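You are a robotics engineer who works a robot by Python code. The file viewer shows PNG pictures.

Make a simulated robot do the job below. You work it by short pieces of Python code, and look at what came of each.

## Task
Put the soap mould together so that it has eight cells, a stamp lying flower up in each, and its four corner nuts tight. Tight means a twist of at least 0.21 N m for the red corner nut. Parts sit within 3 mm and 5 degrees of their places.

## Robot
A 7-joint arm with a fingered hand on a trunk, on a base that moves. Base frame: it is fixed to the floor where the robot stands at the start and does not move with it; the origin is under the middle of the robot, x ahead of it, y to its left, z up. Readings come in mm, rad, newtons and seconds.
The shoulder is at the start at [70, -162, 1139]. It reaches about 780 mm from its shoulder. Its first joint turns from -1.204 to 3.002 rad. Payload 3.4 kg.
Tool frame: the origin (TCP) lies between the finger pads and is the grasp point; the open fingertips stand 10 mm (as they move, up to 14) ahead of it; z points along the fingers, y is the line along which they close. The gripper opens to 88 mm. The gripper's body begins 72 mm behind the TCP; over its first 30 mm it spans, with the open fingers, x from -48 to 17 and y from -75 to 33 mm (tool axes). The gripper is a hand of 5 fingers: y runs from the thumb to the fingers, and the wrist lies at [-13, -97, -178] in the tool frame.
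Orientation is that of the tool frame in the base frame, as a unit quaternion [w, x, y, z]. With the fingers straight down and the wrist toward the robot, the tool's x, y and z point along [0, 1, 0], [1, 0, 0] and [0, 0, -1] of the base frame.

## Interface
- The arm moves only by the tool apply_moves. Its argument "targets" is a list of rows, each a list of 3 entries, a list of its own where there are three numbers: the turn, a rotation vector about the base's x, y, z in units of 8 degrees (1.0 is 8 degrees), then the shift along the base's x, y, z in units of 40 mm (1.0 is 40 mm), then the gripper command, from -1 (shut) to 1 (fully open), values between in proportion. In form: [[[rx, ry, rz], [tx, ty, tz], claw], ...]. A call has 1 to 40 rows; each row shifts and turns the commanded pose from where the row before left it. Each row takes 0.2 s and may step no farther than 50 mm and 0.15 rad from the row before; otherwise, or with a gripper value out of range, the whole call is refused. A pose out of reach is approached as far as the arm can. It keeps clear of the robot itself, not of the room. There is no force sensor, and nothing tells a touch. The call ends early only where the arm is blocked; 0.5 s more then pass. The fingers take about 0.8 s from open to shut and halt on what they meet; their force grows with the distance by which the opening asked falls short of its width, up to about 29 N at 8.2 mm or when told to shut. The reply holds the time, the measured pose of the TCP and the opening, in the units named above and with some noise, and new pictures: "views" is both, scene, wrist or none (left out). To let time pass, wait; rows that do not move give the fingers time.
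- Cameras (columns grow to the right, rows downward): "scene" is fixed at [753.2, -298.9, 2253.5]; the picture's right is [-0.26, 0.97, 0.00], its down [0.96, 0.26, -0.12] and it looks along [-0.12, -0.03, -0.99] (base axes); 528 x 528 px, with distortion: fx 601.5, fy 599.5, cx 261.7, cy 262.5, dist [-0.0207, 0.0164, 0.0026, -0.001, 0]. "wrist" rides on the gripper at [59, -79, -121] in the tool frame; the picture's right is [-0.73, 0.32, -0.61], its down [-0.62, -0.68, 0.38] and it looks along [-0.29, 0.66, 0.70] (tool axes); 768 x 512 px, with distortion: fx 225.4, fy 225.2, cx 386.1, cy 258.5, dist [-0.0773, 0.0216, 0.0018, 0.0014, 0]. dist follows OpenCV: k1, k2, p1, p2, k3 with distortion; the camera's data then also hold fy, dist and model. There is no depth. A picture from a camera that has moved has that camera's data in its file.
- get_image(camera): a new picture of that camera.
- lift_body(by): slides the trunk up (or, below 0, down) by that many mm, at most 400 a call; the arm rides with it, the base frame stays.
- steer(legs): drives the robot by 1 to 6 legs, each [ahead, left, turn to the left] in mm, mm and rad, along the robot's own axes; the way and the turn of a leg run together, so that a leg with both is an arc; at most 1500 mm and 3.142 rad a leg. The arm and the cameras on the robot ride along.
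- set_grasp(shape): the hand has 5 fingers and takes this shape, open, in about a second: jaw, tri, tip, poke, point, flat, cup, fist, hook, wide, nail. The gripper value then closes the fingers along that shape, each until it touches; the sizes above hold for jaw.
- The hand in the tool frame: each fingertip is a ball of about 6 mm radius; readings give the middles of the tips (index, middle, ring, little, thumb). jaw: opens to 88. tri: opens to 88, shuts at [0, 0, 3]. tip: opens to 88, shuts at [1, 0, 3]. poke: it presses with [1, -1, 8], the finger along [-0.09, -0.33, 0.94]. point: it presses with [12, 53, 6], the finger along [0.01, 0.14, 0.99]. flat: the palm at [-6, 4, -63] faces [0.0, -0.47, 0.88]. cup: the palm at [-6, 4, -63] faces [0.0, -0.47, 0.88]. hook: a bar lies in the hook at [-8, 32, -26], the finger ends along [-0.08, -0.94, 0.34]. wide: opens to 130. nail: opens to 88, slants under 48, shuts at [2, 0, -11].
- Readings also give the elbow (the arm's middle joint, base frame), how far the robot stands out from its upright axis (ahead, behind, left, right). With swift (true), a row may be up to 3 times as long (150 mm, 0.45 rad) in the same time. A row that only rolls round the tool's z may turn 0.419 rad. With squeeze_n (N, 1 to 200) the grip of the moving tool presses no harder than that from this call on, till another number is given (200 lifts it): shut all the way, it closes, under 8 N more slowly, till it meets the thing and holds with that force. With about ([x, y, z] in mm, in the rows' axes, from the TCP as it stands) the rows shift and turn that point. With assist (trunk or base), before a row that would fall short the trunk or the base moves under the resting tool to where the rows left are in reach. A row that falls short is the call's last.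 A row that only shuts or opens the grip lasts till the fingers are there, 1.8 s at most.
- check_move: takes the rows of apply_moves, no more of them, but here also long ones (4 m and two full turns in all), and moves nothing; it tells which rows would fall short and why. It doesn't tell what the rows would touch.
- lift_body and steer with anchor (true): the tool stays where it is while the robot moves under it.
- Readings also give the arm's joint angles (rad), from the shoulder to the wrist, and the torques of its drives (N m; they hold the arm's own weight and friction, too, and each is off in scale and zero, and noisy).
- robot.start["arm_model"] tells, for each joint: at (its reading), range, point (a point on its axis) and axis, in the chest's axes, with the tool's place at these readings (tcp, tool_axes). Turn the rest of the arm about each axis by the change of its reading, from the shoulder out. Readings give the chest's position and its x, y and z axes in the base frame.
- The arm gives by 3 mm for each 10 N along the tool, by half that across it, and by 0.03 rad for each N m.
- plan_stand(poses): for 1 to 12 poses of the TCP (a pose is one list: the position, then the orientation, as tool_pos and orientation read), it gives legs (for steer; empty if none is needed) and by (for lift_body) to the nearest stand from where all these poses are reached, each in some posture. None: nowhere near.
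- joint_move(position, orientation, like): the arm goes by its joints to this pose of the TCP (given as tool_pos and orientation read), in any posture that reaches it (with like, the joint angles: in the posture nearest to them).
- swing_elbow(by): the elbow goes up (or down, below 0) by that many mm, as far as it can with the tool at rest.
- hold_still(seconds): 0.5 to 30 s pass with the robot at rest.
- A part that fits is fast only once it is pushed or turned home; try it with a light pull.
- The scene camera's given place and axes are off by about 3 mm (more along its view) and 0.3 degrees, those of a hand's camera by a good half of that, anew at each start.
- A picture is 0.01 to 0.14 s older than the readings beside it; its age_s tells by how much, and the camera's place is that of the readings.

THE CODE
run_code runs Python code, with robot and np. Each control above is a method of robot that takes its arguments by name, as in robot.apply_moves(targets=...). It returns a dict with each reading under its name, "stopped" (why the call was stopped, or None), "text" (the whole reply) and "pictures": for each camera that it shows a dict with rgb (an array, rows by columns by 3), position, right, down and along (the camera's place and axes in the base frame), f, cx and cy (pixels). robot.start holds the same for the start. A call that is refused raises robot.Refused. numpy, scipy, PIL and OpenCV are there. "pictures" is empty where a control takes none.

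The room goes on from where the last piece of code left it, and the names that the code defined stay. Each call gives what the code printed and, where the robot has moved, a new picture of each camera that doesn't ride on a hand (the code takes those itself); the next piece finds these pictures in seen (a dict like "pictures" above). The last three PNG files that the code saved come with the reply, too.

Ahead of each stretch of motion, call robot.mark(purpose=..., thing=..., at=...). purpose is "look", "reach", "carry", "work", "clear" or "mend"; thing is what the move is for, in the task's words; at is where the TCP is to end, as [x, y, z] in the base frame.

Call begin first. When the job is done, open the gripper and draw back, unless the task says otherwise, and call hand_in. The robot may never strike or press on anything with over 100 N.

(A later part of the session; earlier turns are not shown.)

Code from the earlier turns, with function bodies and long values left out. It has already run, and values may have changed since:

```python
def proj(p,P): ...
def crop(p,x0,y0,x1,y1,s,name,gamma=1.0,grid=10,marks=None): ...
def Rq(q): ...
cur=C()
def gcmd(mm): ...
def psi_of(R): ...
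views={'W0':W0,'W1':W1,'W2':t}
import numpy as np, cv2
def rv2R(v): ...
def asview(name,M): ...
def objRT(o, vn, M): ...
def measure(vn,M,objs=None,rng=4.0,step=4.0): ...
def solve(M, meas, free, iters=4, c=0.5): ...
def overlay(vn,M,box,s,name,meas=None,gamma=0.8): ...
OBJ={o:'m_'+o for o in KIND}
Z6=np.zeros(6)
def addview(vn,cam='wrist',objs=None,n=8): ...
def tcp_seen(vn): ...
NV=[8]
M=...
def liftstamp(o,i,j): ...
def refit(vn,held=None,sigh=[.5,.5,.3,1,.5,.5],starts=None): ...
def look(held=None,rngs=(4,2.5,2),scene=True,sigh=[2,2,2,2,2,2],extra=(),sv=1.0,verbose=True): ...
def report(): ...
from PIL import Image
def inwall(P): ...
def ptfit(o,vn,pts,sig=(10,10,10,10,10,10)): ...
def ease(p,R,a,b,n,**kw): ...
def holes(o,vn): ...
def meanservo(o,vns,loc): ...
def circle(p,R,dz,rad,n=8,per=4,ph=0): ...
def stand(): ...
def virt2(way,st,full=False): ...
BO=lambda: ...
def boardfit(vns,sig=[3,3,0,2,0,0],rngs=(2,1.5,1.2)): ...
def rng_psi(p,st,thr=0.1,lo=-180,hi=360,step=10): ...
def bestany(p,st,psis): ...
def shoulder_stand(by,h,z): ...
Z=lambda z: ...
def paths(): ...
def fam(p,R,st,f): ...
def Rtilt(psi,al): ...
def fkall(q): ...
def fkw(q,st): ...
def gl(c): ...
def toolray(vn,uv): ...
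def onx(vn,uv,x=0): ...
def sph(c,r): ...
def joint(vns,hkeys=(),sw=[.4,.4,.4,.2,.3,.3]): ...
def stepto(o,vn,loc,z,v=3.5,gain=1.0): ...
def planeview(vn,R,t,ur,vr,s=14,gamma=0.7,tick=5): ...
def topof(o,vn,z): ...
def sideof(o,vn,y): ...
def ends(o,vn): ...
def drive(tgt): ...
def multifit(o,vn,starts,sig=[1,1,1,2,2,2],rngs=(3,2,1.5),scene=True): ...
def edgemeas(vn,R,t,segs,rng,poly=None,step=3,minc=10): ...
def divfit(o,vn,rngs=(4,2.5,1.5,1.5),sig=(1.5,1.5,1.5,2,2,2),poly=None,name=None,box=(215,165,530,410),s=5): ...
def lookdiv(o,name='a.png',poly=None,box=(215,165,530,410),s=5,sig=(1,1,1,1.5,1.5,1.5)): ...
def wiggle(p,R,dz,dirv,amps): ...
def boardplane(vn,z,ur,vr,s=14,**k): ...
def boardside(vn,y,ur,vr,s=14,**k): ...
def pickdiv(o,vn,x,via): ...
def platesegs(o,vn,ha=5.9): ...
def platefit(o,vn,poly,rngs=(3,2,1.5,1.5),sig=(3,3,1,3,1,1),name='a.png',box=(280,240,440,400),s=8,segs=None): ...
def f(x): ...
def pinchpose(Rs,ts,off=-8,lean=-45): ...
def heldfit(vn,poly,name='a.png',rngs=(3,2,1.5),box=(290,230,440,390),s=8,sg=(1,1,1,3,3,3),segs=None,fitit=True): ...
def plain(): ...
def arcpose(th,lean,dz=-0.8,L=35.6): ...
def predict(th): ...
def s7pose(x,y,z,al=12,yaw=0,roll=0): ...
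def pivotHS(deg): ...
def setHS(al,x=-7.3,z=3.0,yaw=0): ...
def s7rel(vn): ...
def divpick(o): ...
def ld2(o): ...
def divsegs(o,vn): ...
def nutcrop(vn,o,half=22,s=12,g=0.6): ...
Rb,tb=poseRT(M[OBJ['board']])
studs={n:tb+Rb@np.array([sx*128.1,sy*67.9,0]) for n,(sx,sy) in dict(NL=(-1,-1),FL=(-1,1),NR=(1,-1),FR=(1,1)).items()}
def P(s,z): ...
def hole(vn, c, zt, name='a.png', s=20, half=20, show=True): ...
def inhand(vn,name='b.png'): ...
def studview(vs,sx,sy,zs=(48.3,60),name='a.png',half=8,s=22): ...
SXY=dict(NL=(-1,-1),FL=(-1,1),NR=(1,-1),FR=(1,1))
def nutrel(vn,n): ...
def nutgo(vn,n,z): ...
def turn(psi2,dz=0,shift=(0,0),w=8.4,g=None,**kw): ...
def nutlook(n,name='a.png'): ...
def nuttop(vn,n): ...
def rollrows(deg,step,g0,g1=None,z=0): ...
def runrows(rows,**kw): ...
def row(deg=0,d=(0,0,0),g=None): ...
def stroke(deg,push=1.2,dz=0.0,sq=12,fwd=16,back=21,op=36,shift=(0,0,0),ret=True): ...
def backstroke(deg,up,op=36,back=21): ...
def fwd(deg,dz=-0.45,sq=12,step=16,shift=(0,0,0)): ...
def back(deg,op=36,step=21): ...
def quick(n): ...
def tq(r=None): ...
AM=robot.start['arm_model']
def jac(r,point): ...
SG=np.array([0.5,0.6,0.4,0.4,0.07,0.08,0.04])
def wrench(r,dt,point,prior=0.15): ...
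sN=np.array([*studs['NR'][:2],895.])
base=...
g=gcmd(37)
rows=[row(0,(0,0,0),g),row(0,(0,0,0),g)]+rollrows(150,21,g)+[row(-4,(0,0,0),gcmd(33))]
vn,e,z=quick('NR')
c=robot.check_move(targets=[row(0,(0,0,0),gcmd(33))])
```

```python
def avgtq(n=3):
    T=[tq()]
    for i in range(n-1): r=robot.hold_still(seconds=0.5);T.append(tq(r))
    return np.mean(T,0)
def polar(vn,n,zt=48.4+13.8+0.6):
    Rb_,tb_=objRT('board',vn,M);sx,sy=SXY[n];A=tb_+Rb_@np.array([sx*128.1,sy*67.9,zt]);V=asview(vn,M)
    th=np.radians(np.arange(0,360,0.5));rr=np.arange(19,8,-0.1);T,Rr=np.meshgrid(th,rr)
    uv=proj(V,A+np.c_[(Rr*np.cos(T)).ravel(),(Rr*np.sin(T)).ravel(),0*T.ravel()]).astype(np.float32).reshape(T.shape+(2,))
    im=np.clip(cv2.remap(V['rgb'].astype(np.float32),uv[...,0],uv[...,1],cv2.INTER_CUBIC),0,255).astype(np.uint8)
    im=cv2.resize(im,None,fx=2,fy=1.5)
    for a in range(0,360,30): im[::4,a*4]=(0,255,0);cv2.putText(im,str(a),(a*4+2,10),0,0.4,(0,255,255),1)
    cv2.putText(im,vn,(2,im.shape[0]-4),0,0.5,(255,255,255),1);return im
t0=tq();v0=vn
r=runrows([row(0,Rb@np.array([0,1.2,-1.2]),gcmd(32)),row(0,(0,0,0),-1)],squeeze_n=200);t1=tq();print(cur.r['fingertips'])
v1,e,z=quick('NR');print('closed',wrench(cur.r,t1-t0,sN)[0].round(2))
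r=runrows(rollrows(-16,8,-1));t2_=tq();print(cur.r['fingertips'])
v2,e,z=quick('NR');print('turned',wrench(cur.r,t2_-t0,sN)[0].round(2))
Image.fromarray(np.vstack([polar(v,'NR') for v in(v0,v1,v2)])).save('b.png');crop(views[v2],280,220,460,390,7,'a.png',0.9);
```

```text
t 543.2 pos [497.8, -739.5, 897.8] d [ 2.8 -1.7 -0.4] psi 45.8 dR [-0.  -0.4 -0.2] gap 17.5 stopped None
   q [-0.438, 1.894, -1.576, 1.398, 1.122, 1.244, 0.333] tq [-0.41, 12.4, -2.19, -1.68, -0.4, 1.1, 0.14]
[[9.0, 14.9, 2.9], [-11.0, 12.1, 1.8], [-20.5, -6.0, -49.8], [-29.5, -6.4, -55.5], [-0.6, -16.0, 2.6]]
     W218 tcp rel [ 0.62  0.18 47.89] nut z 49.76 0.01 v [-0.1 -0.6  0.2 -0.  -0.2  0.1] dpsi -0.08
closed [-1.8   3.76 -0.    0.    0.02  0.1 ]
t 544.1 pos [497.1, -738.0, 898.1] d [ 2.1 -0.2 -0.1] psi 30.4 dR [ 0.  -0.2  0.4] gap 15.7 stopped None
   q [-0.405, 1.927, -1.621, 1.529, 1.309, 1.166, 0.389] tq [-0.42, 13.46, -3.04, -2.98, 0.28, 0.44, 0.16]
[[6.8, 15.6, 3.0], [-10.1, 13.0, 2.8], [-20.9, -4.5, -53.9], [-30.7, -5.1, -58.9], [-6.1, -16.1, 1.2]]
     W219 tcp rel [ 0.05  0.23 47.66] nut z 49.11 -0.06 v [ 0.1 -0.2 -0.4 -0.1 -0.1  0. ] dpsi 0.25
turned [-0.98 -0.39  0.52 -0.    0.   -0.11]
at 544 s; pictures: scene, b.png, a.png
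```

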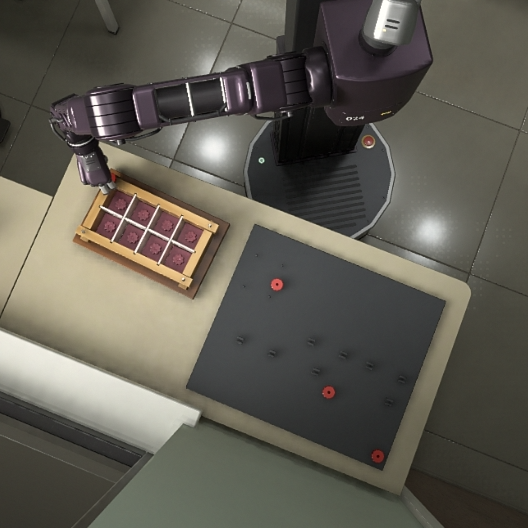

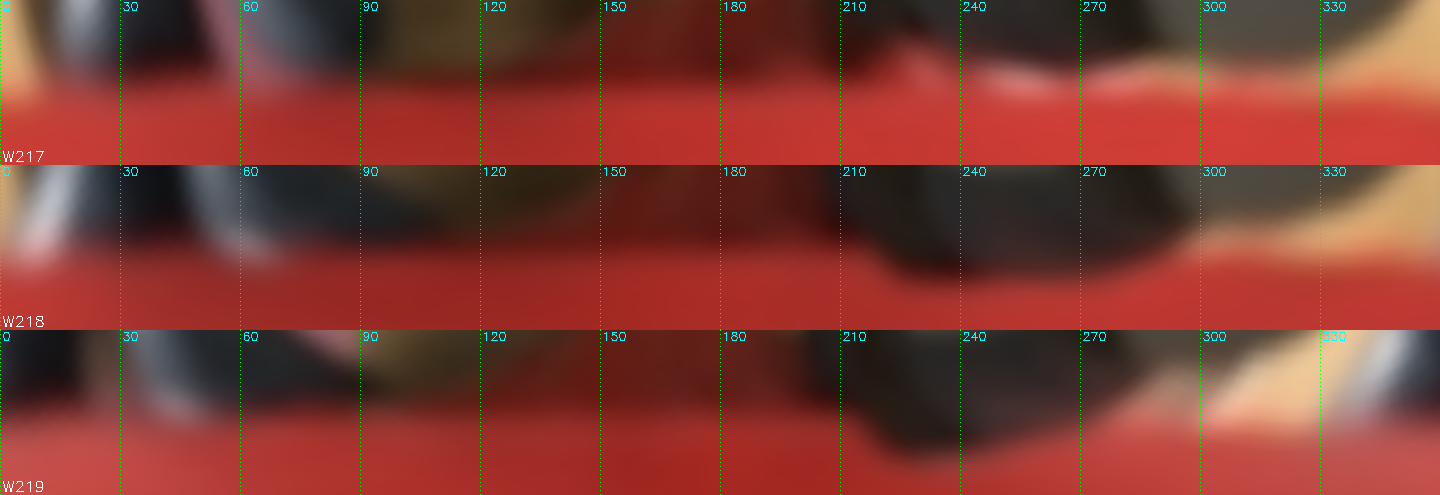

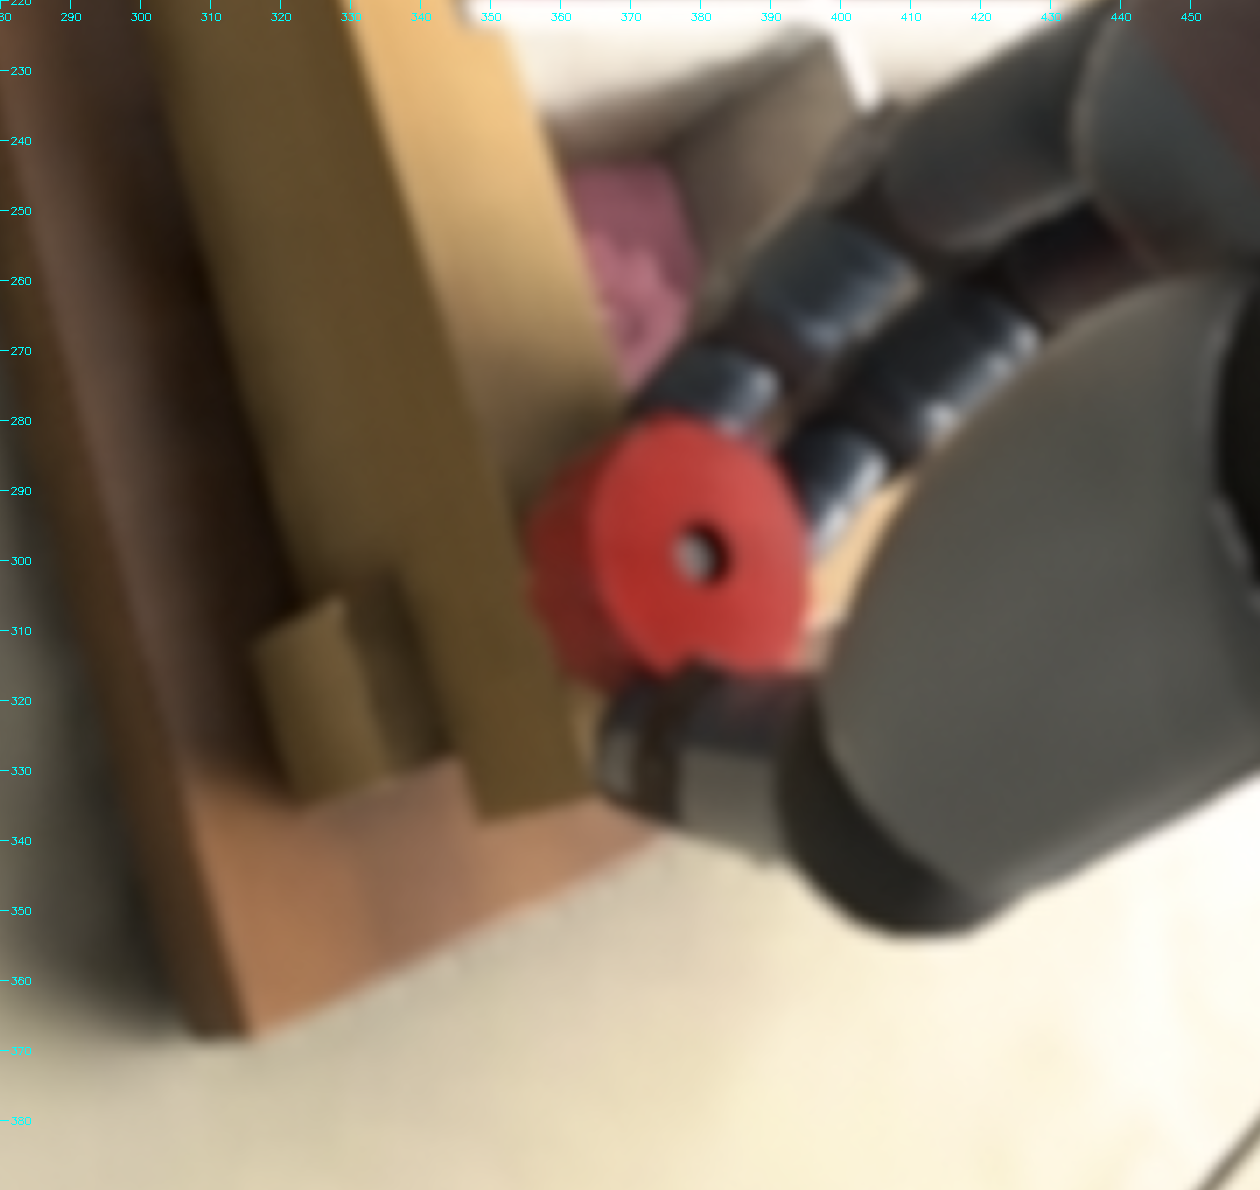

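```python
def unwrap(vn,n,r0=13.9):
    Rb_,tb_=objRT('board',vn,M);sx,sy=SXY[n];A=tb_+Rb_@np.array([sx*128.1,sy*67.9,0]);V=asview(vn,M)
    th=np.radians(np.arange(0,360,0.25));zz=np.arange(66,45,-0.15);T,Zz=np.meshgrid(th,zz)
    uv=proj(V,A+np.c_[(r0*np.cos(T)).ravel(),(r0*np.sin(T)).ravel(),Zz.ravel()]).astype(np.float32).reshape(T.shape+(2,))
    im=cv2.remap(V['rgb'].astype(np.float32),uv[...,0],uv[...,1],cv2.INTER_CUBIC)[...,0]
    bl=cv2.GaussianBlur(im,(0,0),sigmaX=45,sigmaY=1);o=np.clip(128+(im/bl-1)*700,0,255).astype(np.uint8);o=np.dstack([o]*3).copy()
    for a in range(0,360,10):
        o[::6,a*4]=(0,255,0)
        if a%30==0: cv2.putText(o,str(a),(a*4+2,10),0,0.4,(255,255,0),1)
    d=np.array(V['position'])-A;c=int(np.degrees(np.arctan2(d[1],d[0]))%360*4);o[:,c]=(255,0,0)
    cv2.putText(o,vn,(2,o.shape[0]-4),0,0.5,(255,255,0),1);return o
Image.fromarray(np.vstack([unwrap(v,'NR') for v in('W213','W215','W216','W217','W218','W219')])).save('b.png')
```

```text
at 544 s; pictures: b.png
```

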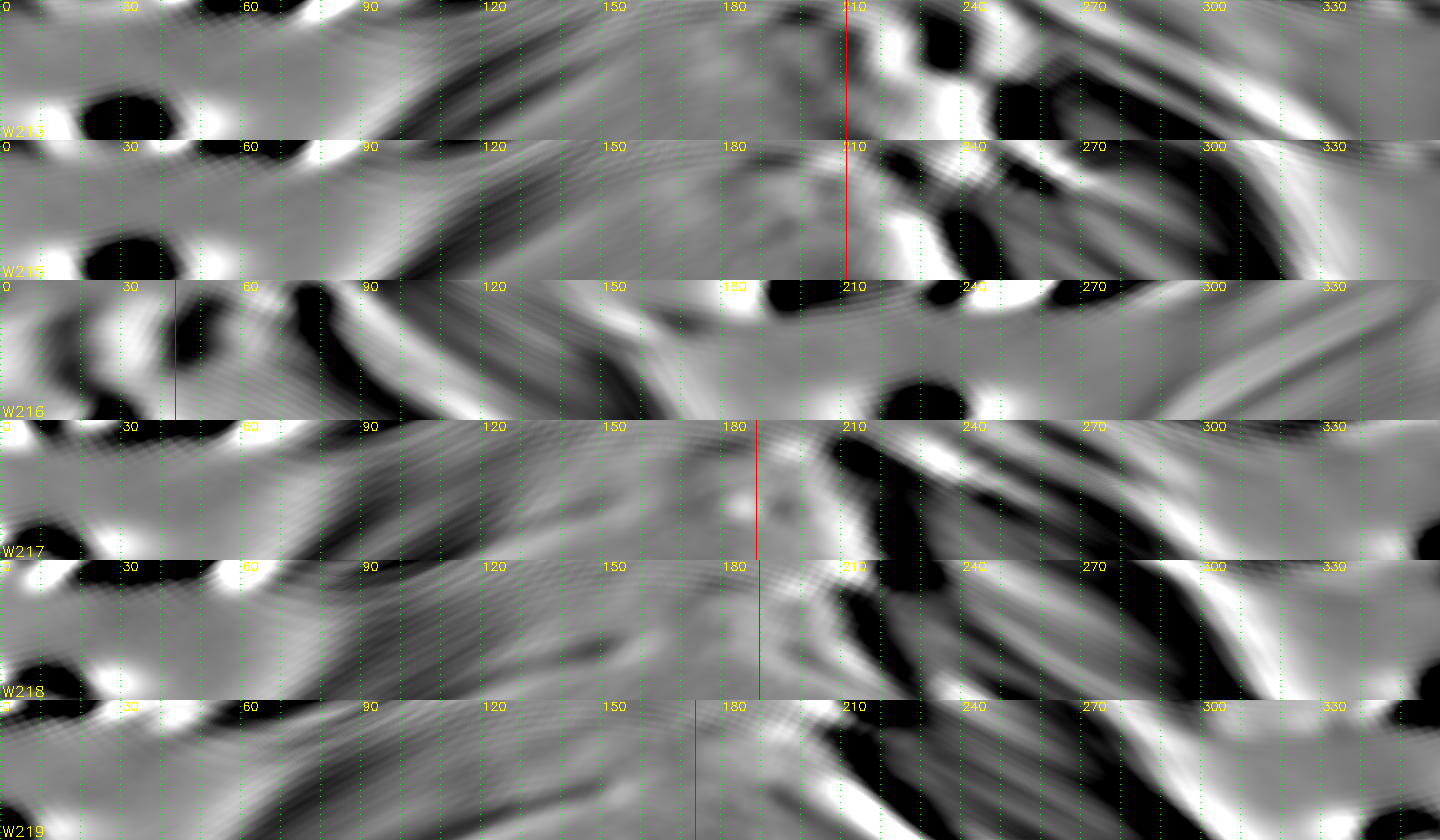

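```python
def readings(n=4):
    T=[tq()];O=[cur.r]
    for i in range(n-1): r=robot.hold_still(seconds=0.5);T.append(tq(r));O.append(r)
    T=np.array(T);print('tq',T.mean(0).round(2),'sd',T.std(0,ddof=1).round(2),'psi',np.round([psi_of(Rq(o['orientation'])) for o in O],2));cur.r=O[-1];return T.mean(0)
Ta=readings(4);print(cur.r['fingertips']);va,_,_=quick('NR')
r=runrows([row(0,(0,0,0),gcmd(36))],squeeze_n=200)
Tb=readings(4);vb,_,_=quick('NR')
sN=np.array([*studs['NR'][:2],896.]);w,sd,res=wrench(cur.r,Ta-Tb,sN,prior=0.04);print(w.round(2),sd.round(2),res.round(2),'tool F',(cur.R.T@w[:3]).round(1))
print('yaw change',psi_of(tcp_seen(va)[1])-psi_of(tcp_seen(vb)[1]),(cur.R.T@(tcp_seen(va)[0]-tcp_seen(vb)[0])).round(2))
Image.fromarray(np.vstack([polar(v,'NR') for v in('W217',va,vb)])).save('b.png');crop(views[vb],280,220,460,390,7,'a.png',0.9);
```

```text
tq [-0.83 13.62 -2.9  -2.62  0.3   0.48  0.2 ] sd [0.34 0.16 0.09 0.3  0.04 0.04 0.03] psi [30.41 30.41 30.51 30.51]
[[7.1, 16.5, 2.2], [-10.1, 13.0, 2.8], [-21.1, -3.4, -54.9], [-30.7, -5.1, -58.9], [-4.0, -16.5, 2.2]]
     W220 tcp rel [ 0.62  0.34 47.86] nut z 49.32 -0.04 v [-0.3  0.1 -0.3  0.  -0.2  0. ] dpsi 0.57
t 547.0 pos [496.8, -738.8, 899.1] d [ 1.8 -1.   0.9] psi 30.2 dR [0.  0.  0.2] gap 37.3 stopped None
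   q [-0.405, 1.929, -1.62, 1.531, 1.311, 1.164, 0.391] tq [-0.63, 13.59, -2.47, -2.59, 0.24, 0.56, 0.02]
tq [-0.62 13.48 -2.52 -2.6   0.24  0.55  0.03] sd [0.02 0.11 0.04 0.02 0.01 0.01 0.  ] psi [30.16 30.16 30.16 30.16]
     W221 tcp rel [ 0.6   0.17 48.1 ] nut z 49.25 -0.01 v [-0.6 -0.2 -0.1 -0.  -0.2  0. ] dpsi 0.12
[-0.89 -0.15  1.01  0.    0.   -0.2 ] [0.6  0.48 1.16 0.04 0.04 0.05] [-0.03 -0.04 -0.07  0.14  0.01  0.01 -0.  ] tool F [ 0.3 -0.8 -1. ]
yaw change 0.4509321739450378 [-0.13  0.11  0.24]
at 549 s; pictures: scene, b.png, a.png
```

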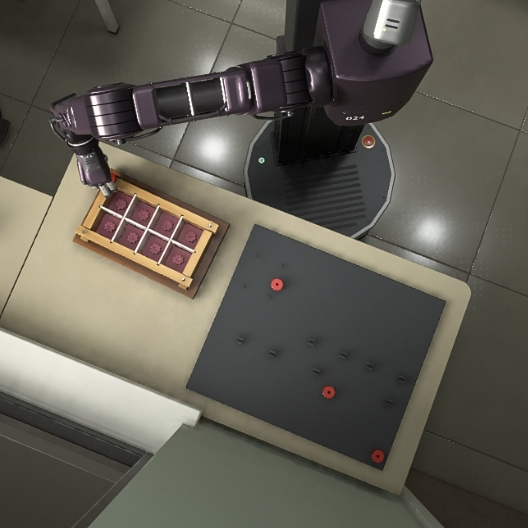

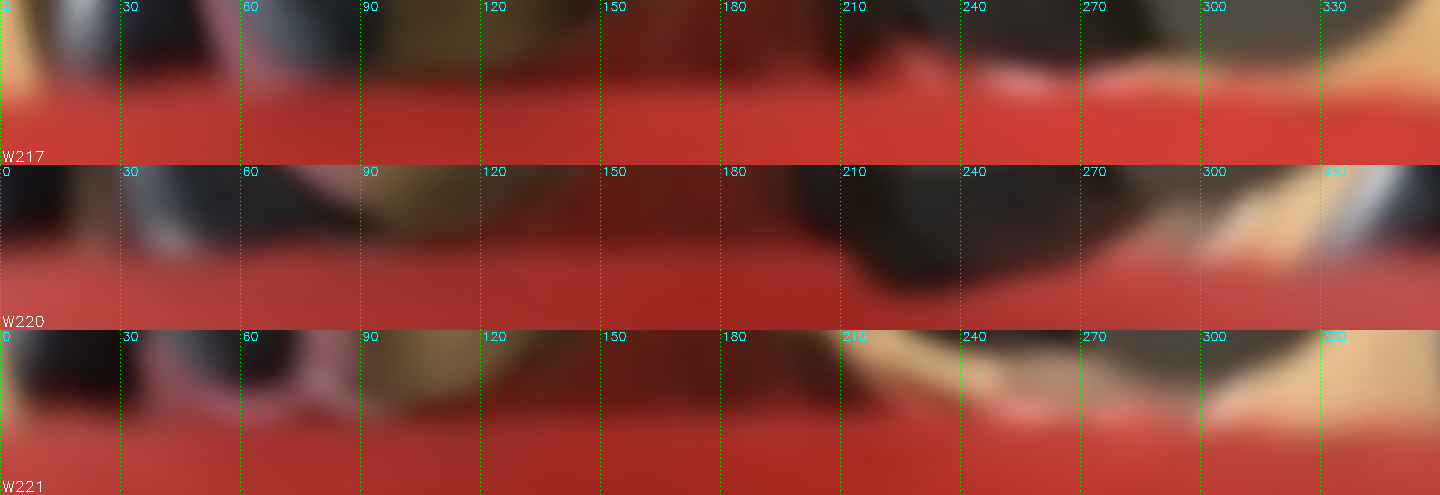

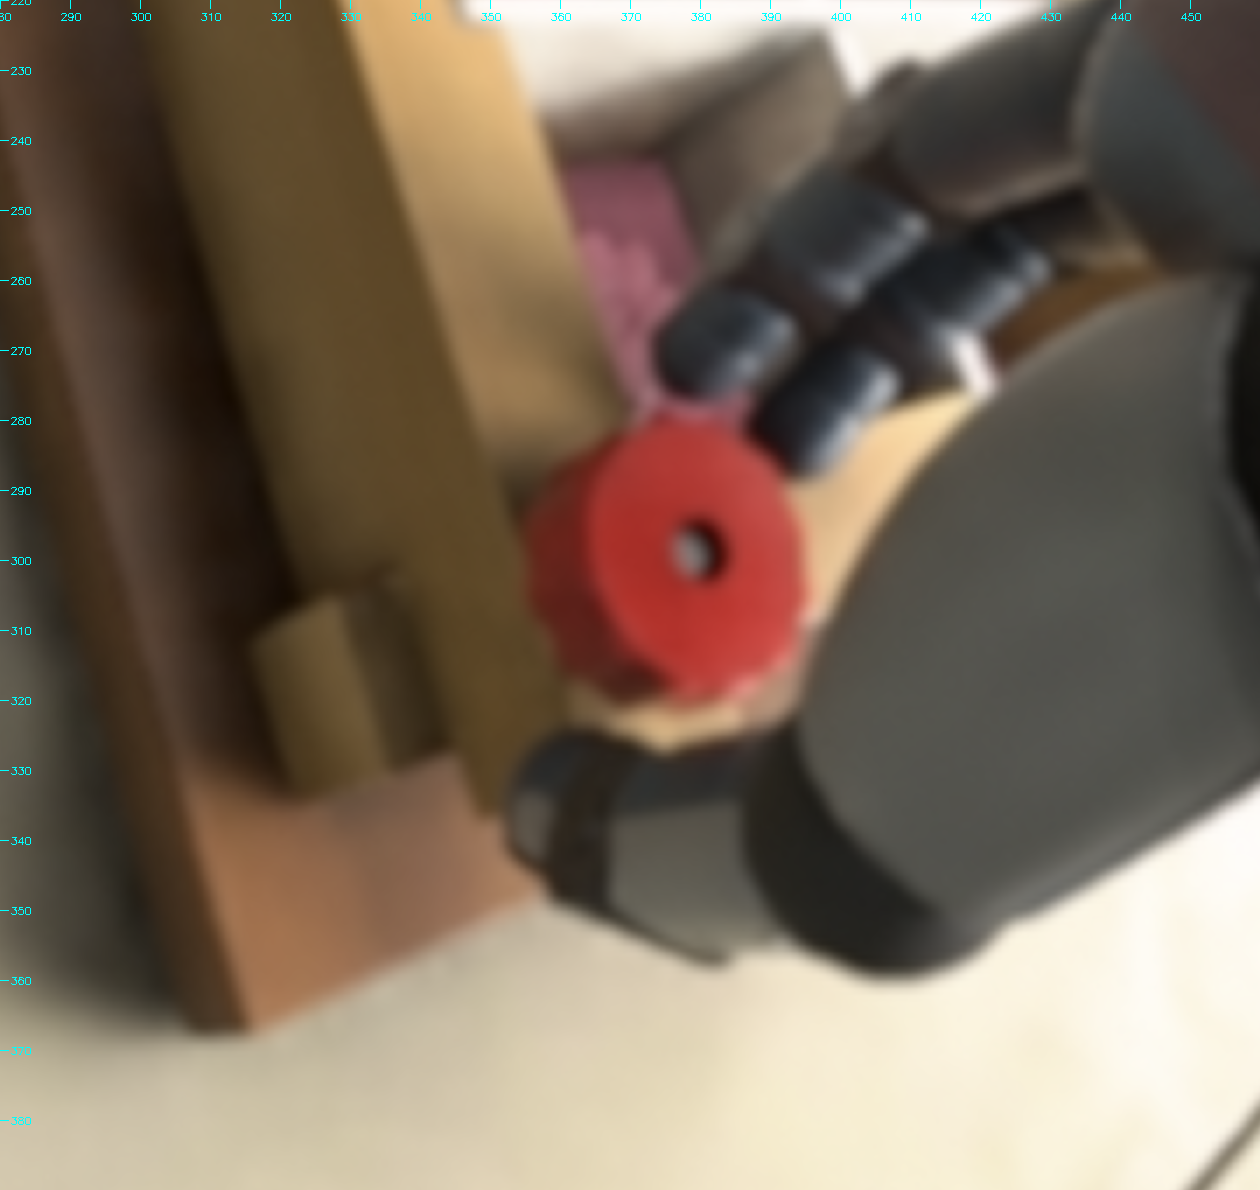

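```python
print(cur.p, psi_of(cur.R), cur.g)
print({k:v for k,v in cur.r.items() if k not in ('text','pictures')})
```

```text
[ 494.99993828 -737.76813875  898.15455283] 30.000000000000156 -0.18181818181818177
{'stopped': None, 'time': 548.5, 'tool_pos': [496.9, -738.8, 899.1], 'orientation': [0.0, 0.499, 0.867, 0.0], 'finger_gap': 37.3, 'shape': 'tri', 'fingertips': [[7.2, 23.8, 2.6], [-6.9, 24.3, 2.9], [-21.0, -5.4, -47.6], [-31.2, -7.1, -51.5], [-1.6, -25.3, 1.9]], 'joint angles': [-0.405, 1.929, -1.62, 1.531, 1.311, 1.164, 0.391], 'joint torques': [-0.62, 13.57, -2.55, -2.59, 0.23, 0.54, 0.03], 'elbow': [456.3, -637.5, 1284.1], 'trunk travel left (down, up)': [-695.0, 245.0], 'robot x, y, heading': [168.9, -265.0, 0.444], 'stands out': [261.0, 261.0, 261.0, 640.0], 'chest position': [169.3, -266.4, 1209.5], 'chest axes': [[0.9044, 0.4268, 0.0005], [-0.4268, 0.9044, 0.0028], [0.0007, -0.0028, 1.0]]}
at 549 s; pictures: none, as the robot has not moved
```

```python
robot.mark(purpose='work',thing='red corner nut (near right): tighten',at=[float(x) for x in cur.p])
T0=tq();print(T0)
r=runrows([row(0,(0,0,0),-1)],squeeze_n=200);print(r['fingertips'])
r=turn(30-24,g=-1,squeeze_n=200);print(r['fingertips'])
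Ta=readings(3);ra=cur.r
print(np.mean([cur.r['fingertips']],0)[[0,1,4]])
vn,e,z=quick('NR')
crop(views[vn],280,220,460,390,6,'a.png',0.9)
w,sd,res=wrench(cur.r,Ta-T0,cur.p,prior=0.04);print(w.round(2),sd.round(2))
```

```text
[-0.62 13.57 -2.55 -2.59  0.23  0.54  0.03]
t 550.1 pos [497.5, -739.5, 899.6] d [ 2.5 -1.7  1.4] psi 30.2 dR [ 0.1 -0.1  0.2] gap 16.2 stopped None
   q [-0.405, 1.93, -1.62, 1.531, 1.311, 1.164, 0.393] tq [-1.43, 12.98, -3.45, -1.66, -0.18, 0.21, -0.02]
[[2.9, 14.1, 4.2], [-4.7, 13.9, 2.3], [-20.8, -6.0, -51.1], [-30.3, -6.4, -55.2], [1.0, -18.5, 1.2]]
t 551.1 pos [497.7, -736.6, 899.0] d [2.4 0.7 0.8] psi 6.3 dR [0.2 0.  0.3] gap 13.9 stopped None
   q [-0.353, 1.986, -1.644, 1.74, 1.62, 1.021, 0.442] tq [-1.52, 13.92, -4.46, -2.54, 0.37, -0.13, 0.06]
[[2.5, 13.5, 2.7], [-4.7, 13.9, 2.3], [-21.2, -4.5, -55.5], [-31.0, -5.3, -58.9], [-8.0, -16.9, 1.0]]
tq [-0.82 12.91 -3.09 -1.22 -0.09  0.41  0.13] sd [0.79 1.21 1.58 1.45 0.6  0.71 0.11] psi [6.32 6.   5.84]
[[ 11.3  14.3   4.1]
 [ -5.3  11.7   1.5]
 [ -0.9 -16.1   1.9]]
     W222 tcp rel [ 1.54  2.13 47.93] nut z 47.65 -4.27 v [ 2.   1.  -0.7 -0.5 -0.4  0.4] dpsi 0.27
[-2.23  1.79  0.45 -0.   -0.   -0.1 ] [0.72 0.44 1.27 0.04 0.04 0.05]
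at 552 s; pictures: scene, a.png
```

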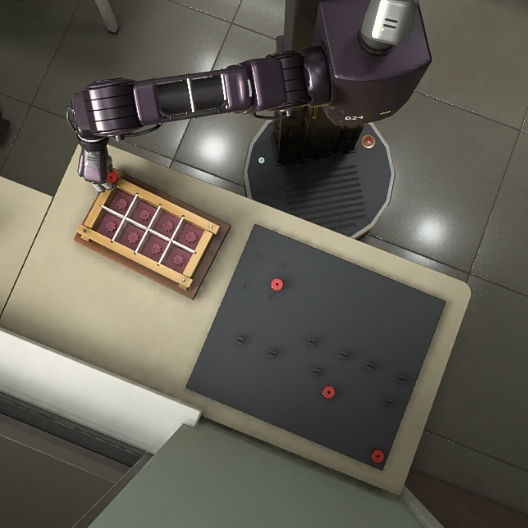

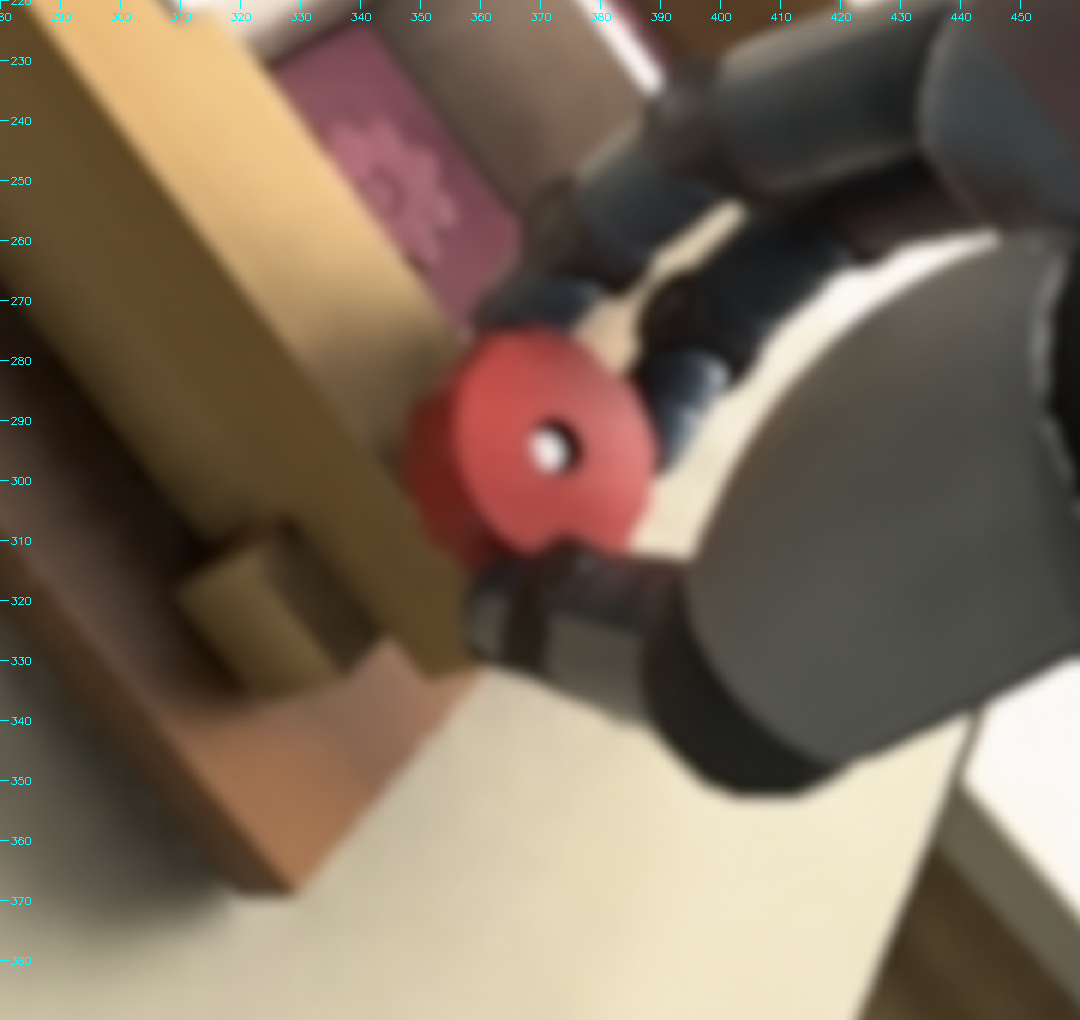

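```python
for i in range(4):
    r=robot.hold_still(seconds=0.5);cur.r=r
    print(r['time'],r['tool_pos'],round(psi_of(Rq(r['orientation'])),2),r['finger_gap'],np.array(r['fingertips'])[[0,1,4]].tolist(),r['joint torques'])
vn,e,z=quick('NR')
crop(views[vn],280,220,460,390,6,'a.png',0.9)
```

```text
552.9 [496.5, -739.6, 899.2] 6.0 12.7 [[8.2, 16.4, 4.1], [-5.3, 10.9, 2.5], [0.8, -17.1, 2.0]] [-0.03, 11.43, -0.79, 0.14, -0.68, 1.37, 0.45]
553.5 [493.4, -740.4, 899.5] 5.84 5.8 [[5.7, 4.4, 0.9], [-7.8, -6.4, -5.4], [9.8, 1.1, -3.2]] [1.5, 13.98, 0.56, -1.6, 0.09, 1.68, 0.18]
554.0 [496.8, -739.8, 898.4] 5.75 0.1 [[6.1, 1.1, 2.3], [-8.4, -0.2, 3.3], [0.7, -7.3, 2.2]] [0.31, 12.14, -1.37, -0.47, -0.42, 0.9, 0.09]
554.5 [494.5, -740.9, 900.6] 5.75 0.1 [[5.8, 0.8, 1.1], [-7.9, -2.1, 0.7], [-0.2, -2.5, 1.5]] [0.03, 11.43, -1.26, -0.79, -0.49, 0.86, 0.12]
     W223 tcp rel [ 2.31 -1.32 47.94] nut z 55.66 -6.29 v [-0.5 -0.3 -0.8 -0.4  0.1  0.2] dpsi -0.03
at 555 s; pictures: scene, a.png
```

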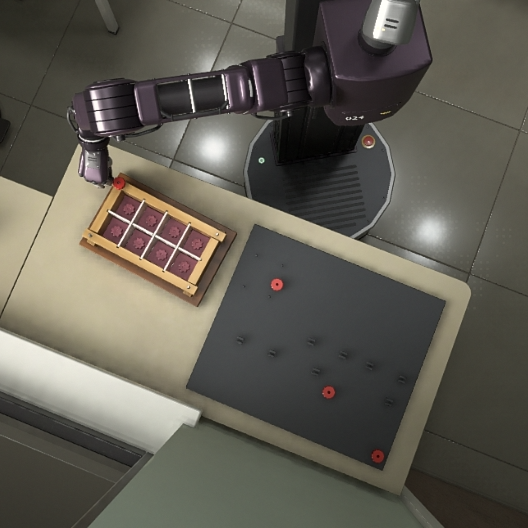

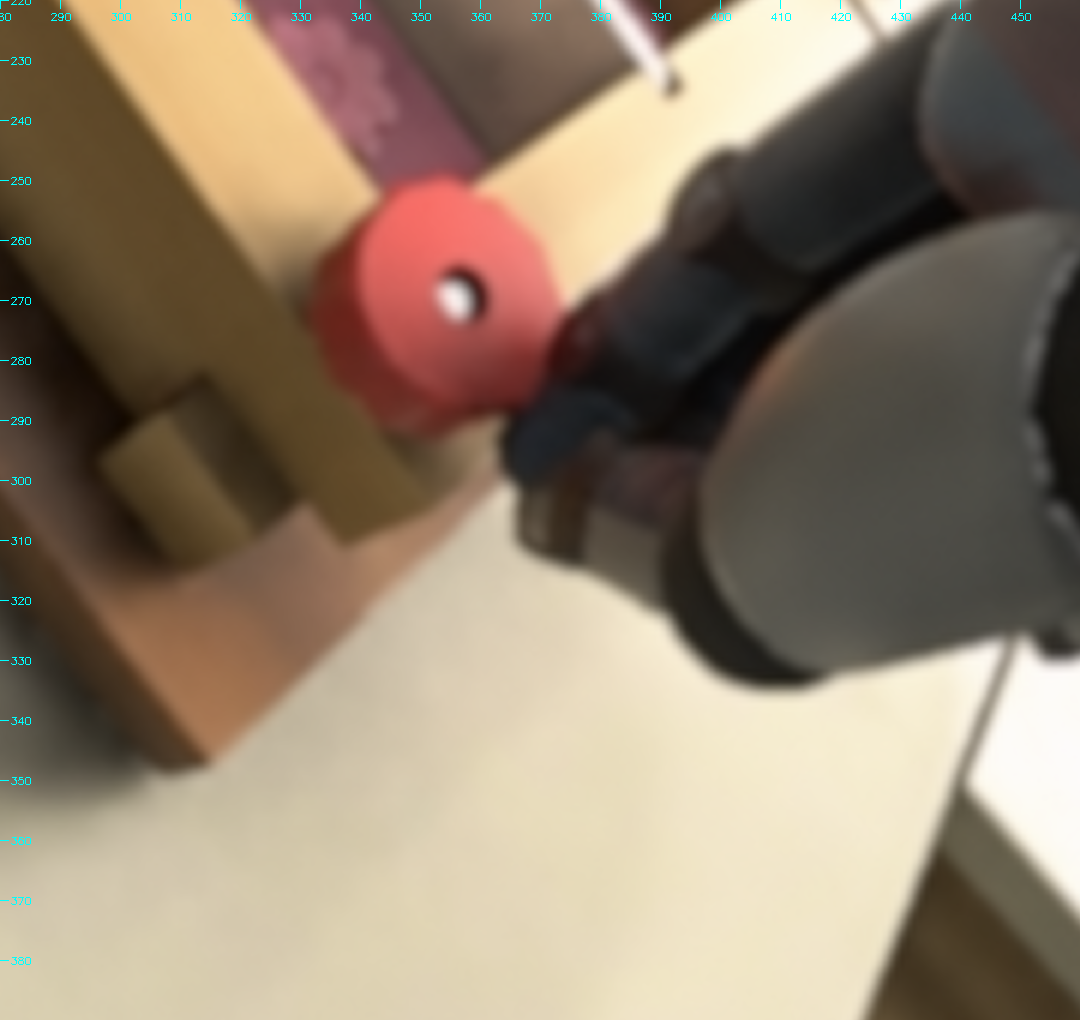

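```python
M['w_board3']=M['w_board2'].copy();M['w_board3'][:2]+=[8,18];OBJ['board']='w_board3'
n=NV[0];NV[0]+=1;sn='S%d'%n
addview(sn,'scene',dict(OBJ),n=4)
k='w_board3'
for sig,rng in((10,4),(10,3),(5,2),(3,1.5),(3,1.2)):
    fr={k:([sig,sig,0,3,0,0],M[k].copy())}
    me={sn:measure(sn,M,rng=rng,objs=BO())};SD,st=solve(M,me,fr,c=.5 if rng>2 else .35)
    print(M[k].round(2),st)
overlay(sn,M,(60,160,250,310),6,'a.png',1)
```

```text
[ 595.92 -605.76  839.79 -102.66    0.      0.  ] {'S224': (448, 0.29)}
[ 596.16 -605.79  839.79 -102.7     0.      0.  ] {'S224': (457, 0.29)}
[ 596.16 -605.79  839.79 -102.68    0.      0.  ] {'S224': (458, 0.29)}
[ 596.17 -605.79  839.79 -102.67    0.      0.  ] {'S224': (459, 0.29)}
[ 596.15 -605.81  839.79 -102.71    0.      0.  ] {'S224': (462, 0.29)}
at 555 s; pictures: a.png
```

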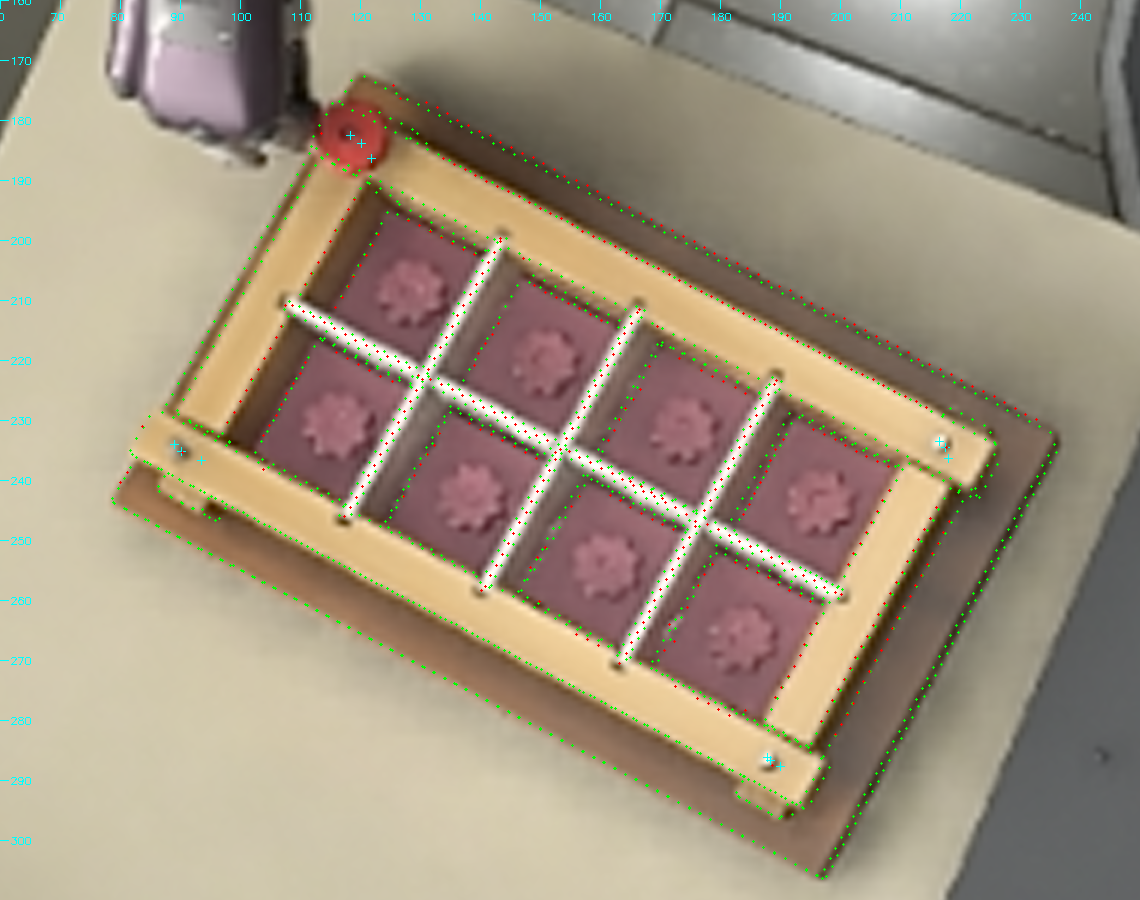

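```python
for i in range(196,224):
    vn='W%d'%i
    if vn in views and 'tips' in views[vn]:
        v=views[vn];t=v['tips'];print(vn,round(psi_of(v['cmd'][1]),1),round(psi_of(v['tool'][1])-psi_of(v['cmd'][1]),2),v['cmd'][0].round(1),t[[0,1,4]].tolist())
Rb_,tb_=objRT('board','S224',M)
studs={n:(tb_+Rb_@np.array([sx*128.1,sy*67.9,0]))[:2].round(1) for n,(sx,sy) in SXY.items()};print(studs)
print(cur.R.T@(np.r_[studs['NR'],cur.p[2]]-cur.p))
ims=[]
for vn in ['W218','W219','W220','W221','W222','W223']:
    if vn not in views: continue
    V=views[vn];im=V['rgb'][240:350,325:435].astype(np.float32);im=(255*(np.clip(im,0,255)/255)**0.7).astype(np.uint8);im=cv2.resize(im,None,fx=4.5,fy=4.5,interpolation=cv2.INTER_CUBIC)
    W=asview(vn,M);ps,Rs=tcp_seen(vn)
    for t in V['tips'][[0,1,4]]:
        p=ps+Rs@t;u=proj(W,p[None])[0];d=np.linalg.norm(p-np.array(W['position']));cv2.circle(im,(int((u[0]-325+.5)*4.5),int((u[1]-240+.5)*4.5)),int(225*6/d*4.5),(0,255,0),1)
    cv2.putText(im,vn,(4,16),0,0.6,(0,255,255),2);ims.append(im)
while len(ims)<6: ims.append(ims[0]*0)
Image.fromarray(np.vstack([np.hstack(ims[:3]),np.hstack(ims[3:6])])).save('a.png')
```

```text
W196 23.0 0.1 [ 493.8 -737.4  901.4] [[6.9, 15.1, 3.2], [-7.1, 15.4, 3.8], [-0.5, -16.8, 2.5]]
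W197 -30.0 0.0 [ 494.3 -736.8  901.1] [[7.0, 16.4, 3.7], [-7.1, 15.4, 3.8], [0.3, -16.9, 2.2]]
W198 -100.0 -0.21 [ 495.5 -736.8  900.9] [[7.0, 14.9, 3.4], [-7.1, 15.4, 3.8], [-1.0, -16.7, 2.2]]
W199 68.0 0.21 [ 494.5 -737.9  902.4] [[6.8, 25.1, 2.7], [-8.4, 25.1, 2.2], [-0.8, -25.8, 1.2]]
W200 -100.0 -0.1 [ 493.8 -737.6  902.2] [[8.0, 15.2, 2.5], [-8.5, 15.5, 3.2], [0.0, -16.8, 1.8]]
W201 68.0 0.1 [ 493.8 -737.6  903. ] [[8.0, 23.9, 2.9], [-6.2, 24.6, 4.1], [-0.1, -24.9, 2.7]]
W202 -100.0 0.02 [ 493.8 -737.6  902.5] [[7.3, 15.6, 2.6], [-7.0, 15.6, 4.0], [-0.7, -17.4, 3.5]]
W203 68.0 0.1 [ 493.8 -737.6  902.5] [[7.2, 22.5, 2.4], [-7.1, 21.6, 2.6], [0.0, -21.8, 3.3]]
W204 -100.0 -0.33 [ 493.8 -737.6  902.1] [[7.6, 15.9, 3.9], [-7.0, 17.5, 2.9], [-0.2, -16.6, 2.6]]
W205 68.0 -0.01 [ 493.8 -737.6  902.1] [[9.0, 22.2, 4.2], [-7.4, 22.1, 2.9], [0.3, -23.0, 2.4]]
W206 -100.0 0.02 [ 493.8 -737.6  901.6] [[8.1, 15.1, 2.6], [-8.1, 17.2, 2.8], [0.0, -17.1, 2.1]]
W207 68.0 0.21 [ 493.8 -737.6  901.6] [[6.9, 21.0, 3.8], [-7.8, 22.0, 2.5], [0.2, -22.2, 2.4]]
W208 -100.0 -0.1 [ 493.8 -737.6  901.2] [[8.0, 14.7, 4.1], [-8.2, 15.8, 2.7], [0.2, -17.3, 2.8]]
W209 68.0 0.1 [ 493.8 -737.6  901.2] [[8.4, 22.1, 4.4], [-8.1, 21.5, 3.0], [0.0, -22.3, 3.6]]
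W210 -100.0 -0.44 [ 493.8 -737.6  900.7] [[7.6, 13.4, 3.1], [-8.3, 15.7, 3.1], [0.2, -17.0, 2.4]]
W211 68.0 -0.01 [ 493.8 -737.6  900.7] [[7.4, 21.9, 3.8], [-8.8, 22.4, 3.8], [-0.8, -21.7, 1.7]]
W212 -100.0 -0.1 [ 493.8 -737.6  900.3] [[7.6, 14.9, 4.3], [-6.6, 16.3, 2.8], [0.0, -17.8, 2.1]]
W213 68.0 -0.15 [ 493.8 -737.6  900.3] [[6.8, 22.5, 3.2], [-6.7, 21.9, 3.0], [-0.6, -21.8, 2.3]]
W214 -100.0 -0.33 [ 493.8 -737.6  899.8] [[8.4, 15.1, 2.9], [-7.0, 16.8, 2.4], [-1.2, -17.1, 1.4]]
W215 68.0 0.1 [ 493.8 -737.6  899.8] [[7.3, 19.8, 3.7], [-6.8, 21.5, 3.3], [-0.3, -21.9, 2.9]]
W216 -100.0 -0.21 [ 493.8 -737.6  899.4] [[8.2, 15.9, 2.7], [-8.9, 12.3, 1.7], [-2.7, -15.7, 2.5]]
W217 46.0 -0.16 [ 493.8 -737.6  899.4] [[6.9, 22.5, 3.5], [-7.6, 21.7, 2.4], [0.7, -21.7, 1.3]]
W218 46.0 -0.16 [ 495.  -737.8  898.2] [[9.0, 14.9, 2.9], [-11.0, 12.1, 1.8], [-0.6, -16.0, 2.6]]
W219 30.0 0.41 [ 495.  -737.8  898.2] [[6.8, 15.6, 3.0], [-10.1, 13.0, 2.8], [-6.1, -16.1, 1.2]]
W220 30.0 0.51 [ 495.  -737.8  898.2] [[7.1, 16.5, 2.2], [-10.1, 13.0, 2.8], [-4.0, -16.5, 2.2]]
W221 30.0 0.16 [ 495.  -737.8  898.2] [[7.2, 23.8, 2.6], [-6.9, 24.3, 2.9], [-1.6, -25.3, 1.9]]
W222 6.0 -0.16 [ 495.3 -737.3  898.2] [[11.3, 14.3, 4.1], [-5.3, 11.7, 1.5], [-0.9, -16.1, 1.9]]
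W223 6.0 -0.25 [ 495.3 -737.3  898.2] [[5.8, 0.8, 1.1], [-7.9, -2.1, 0.7], [-0.2, -2.5, 1.5]]
{'NL': array([ 558.1, -465.9]), 'FL': array([ 690.6, -495.8]), 'NR': array([ 501.7, -715.8]), 'FR': array([ 634.2, -745.7])}
[20.73560398  8.62208086  0.        ]
at 555 s; pictures: a.png
```

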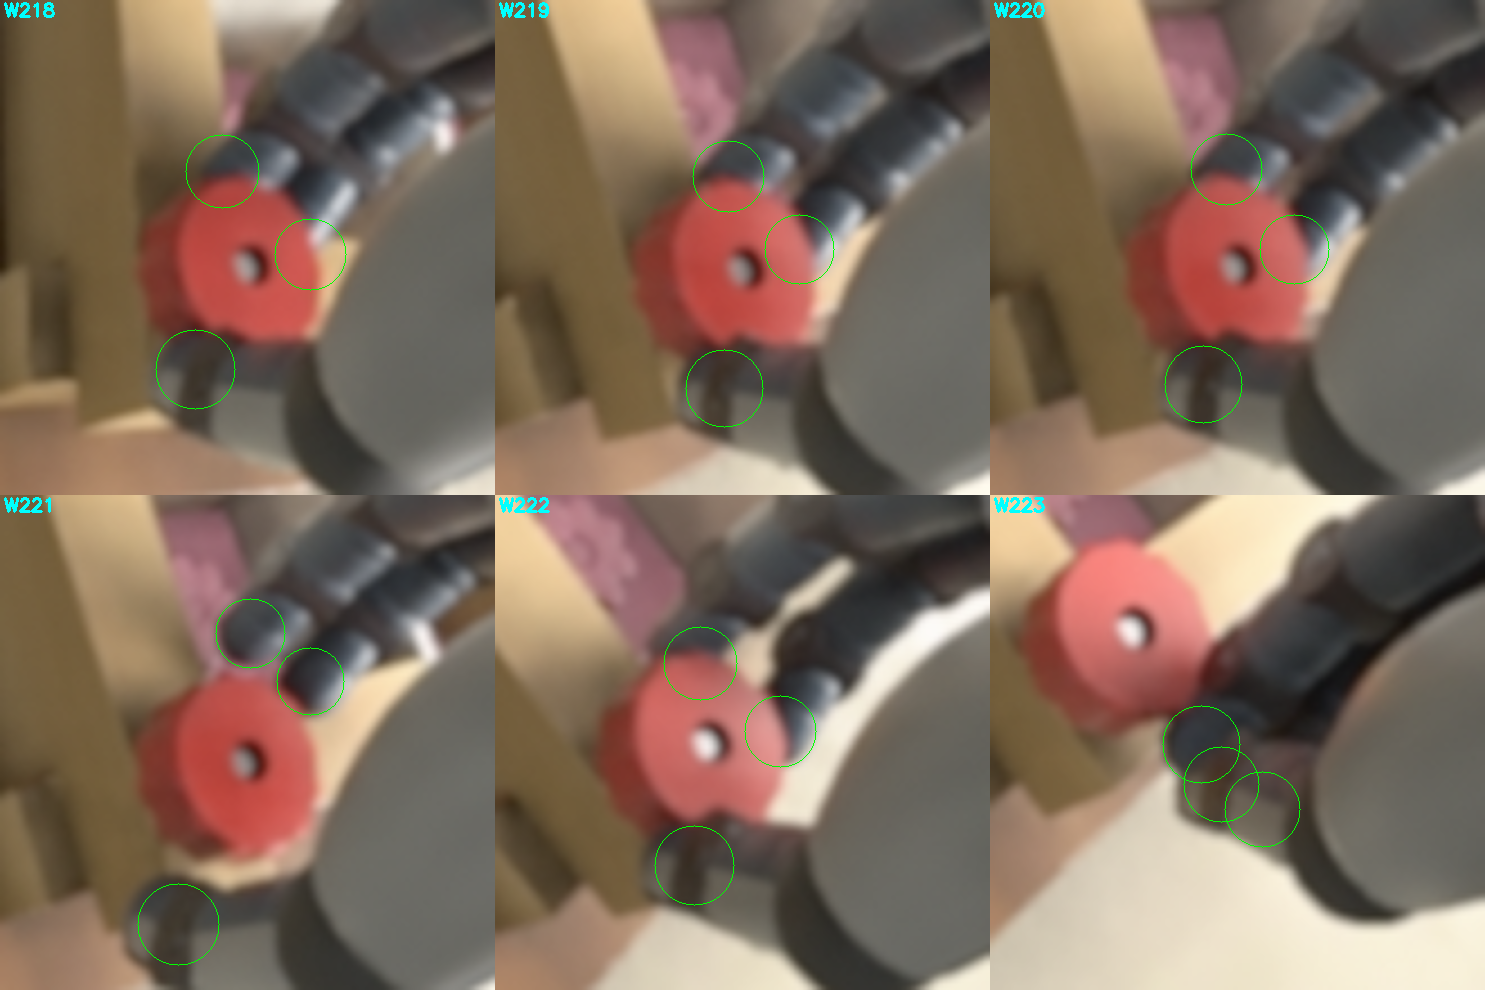

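```python
r=robot.get_image(camera='wrist');print([k for k in r.keys()])
# refit W223 and W222 with the board where it now is
views['W223']['objs']=dict(OBJ);M['v_W223'][:]=0
for rng in (4,2.5,2):
    me={'W223':measure('W223',M,rng=rng)};SD,st=solve(M,me,{'v_W223':([1.5,1.5,1.5,.15,.15,.15],Z6)},iters=3,c=max(0.35,rng/6))
print(st,M['v_W223'].round(2),nuttop('W223','NR'))
ims=[]
for vn in ['W215','W217','W221','W223']:
    V=views[vn];W=asview(vn,M);Rb_,tb_=objRT('board',vn,M);A=tb_+Rb_@np.array([128.1,-67.9,55]);u=proj(W,A[None])[0].round().astype(int)
    im=V['rgb'][u[1]-28:u[1]+28,u[0]-28:u[0]+28].astype(np.float32)
    red=(im[...,0]-im[...,1])/(im[...,0]+im[...,1]+10)
    a=cv2.resize(np.clip(255*(im/255)**0.6,0,255).astype(np.uint8),None,fx=7,fy=7,interpolation=cv2.INTER_CUBIC)
    b=cv2.resize(np.clip((red-0.1)*500,0,255).astype(np.uint8),None,fx=7,fy=7,interpolation=cv2.INTER_CUBIC)
    cv2.putText(a,vn,(4,16),0,0.6,(0,255,255),2);ims.append(np.vstack([a,np.dstack([b]*3)]))
Image.fromarray(np.hstack(ims)).save('a.png')
```

```text
['stopped', 'text', 'taken', 'pictures']
{'W223': (611, 0.63)} [ 0.59 -0.2   0.19  0.1  -0.24 -0.15] (np.float64(49.27), 0.37)
at 555 s; pictures: a.png
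```

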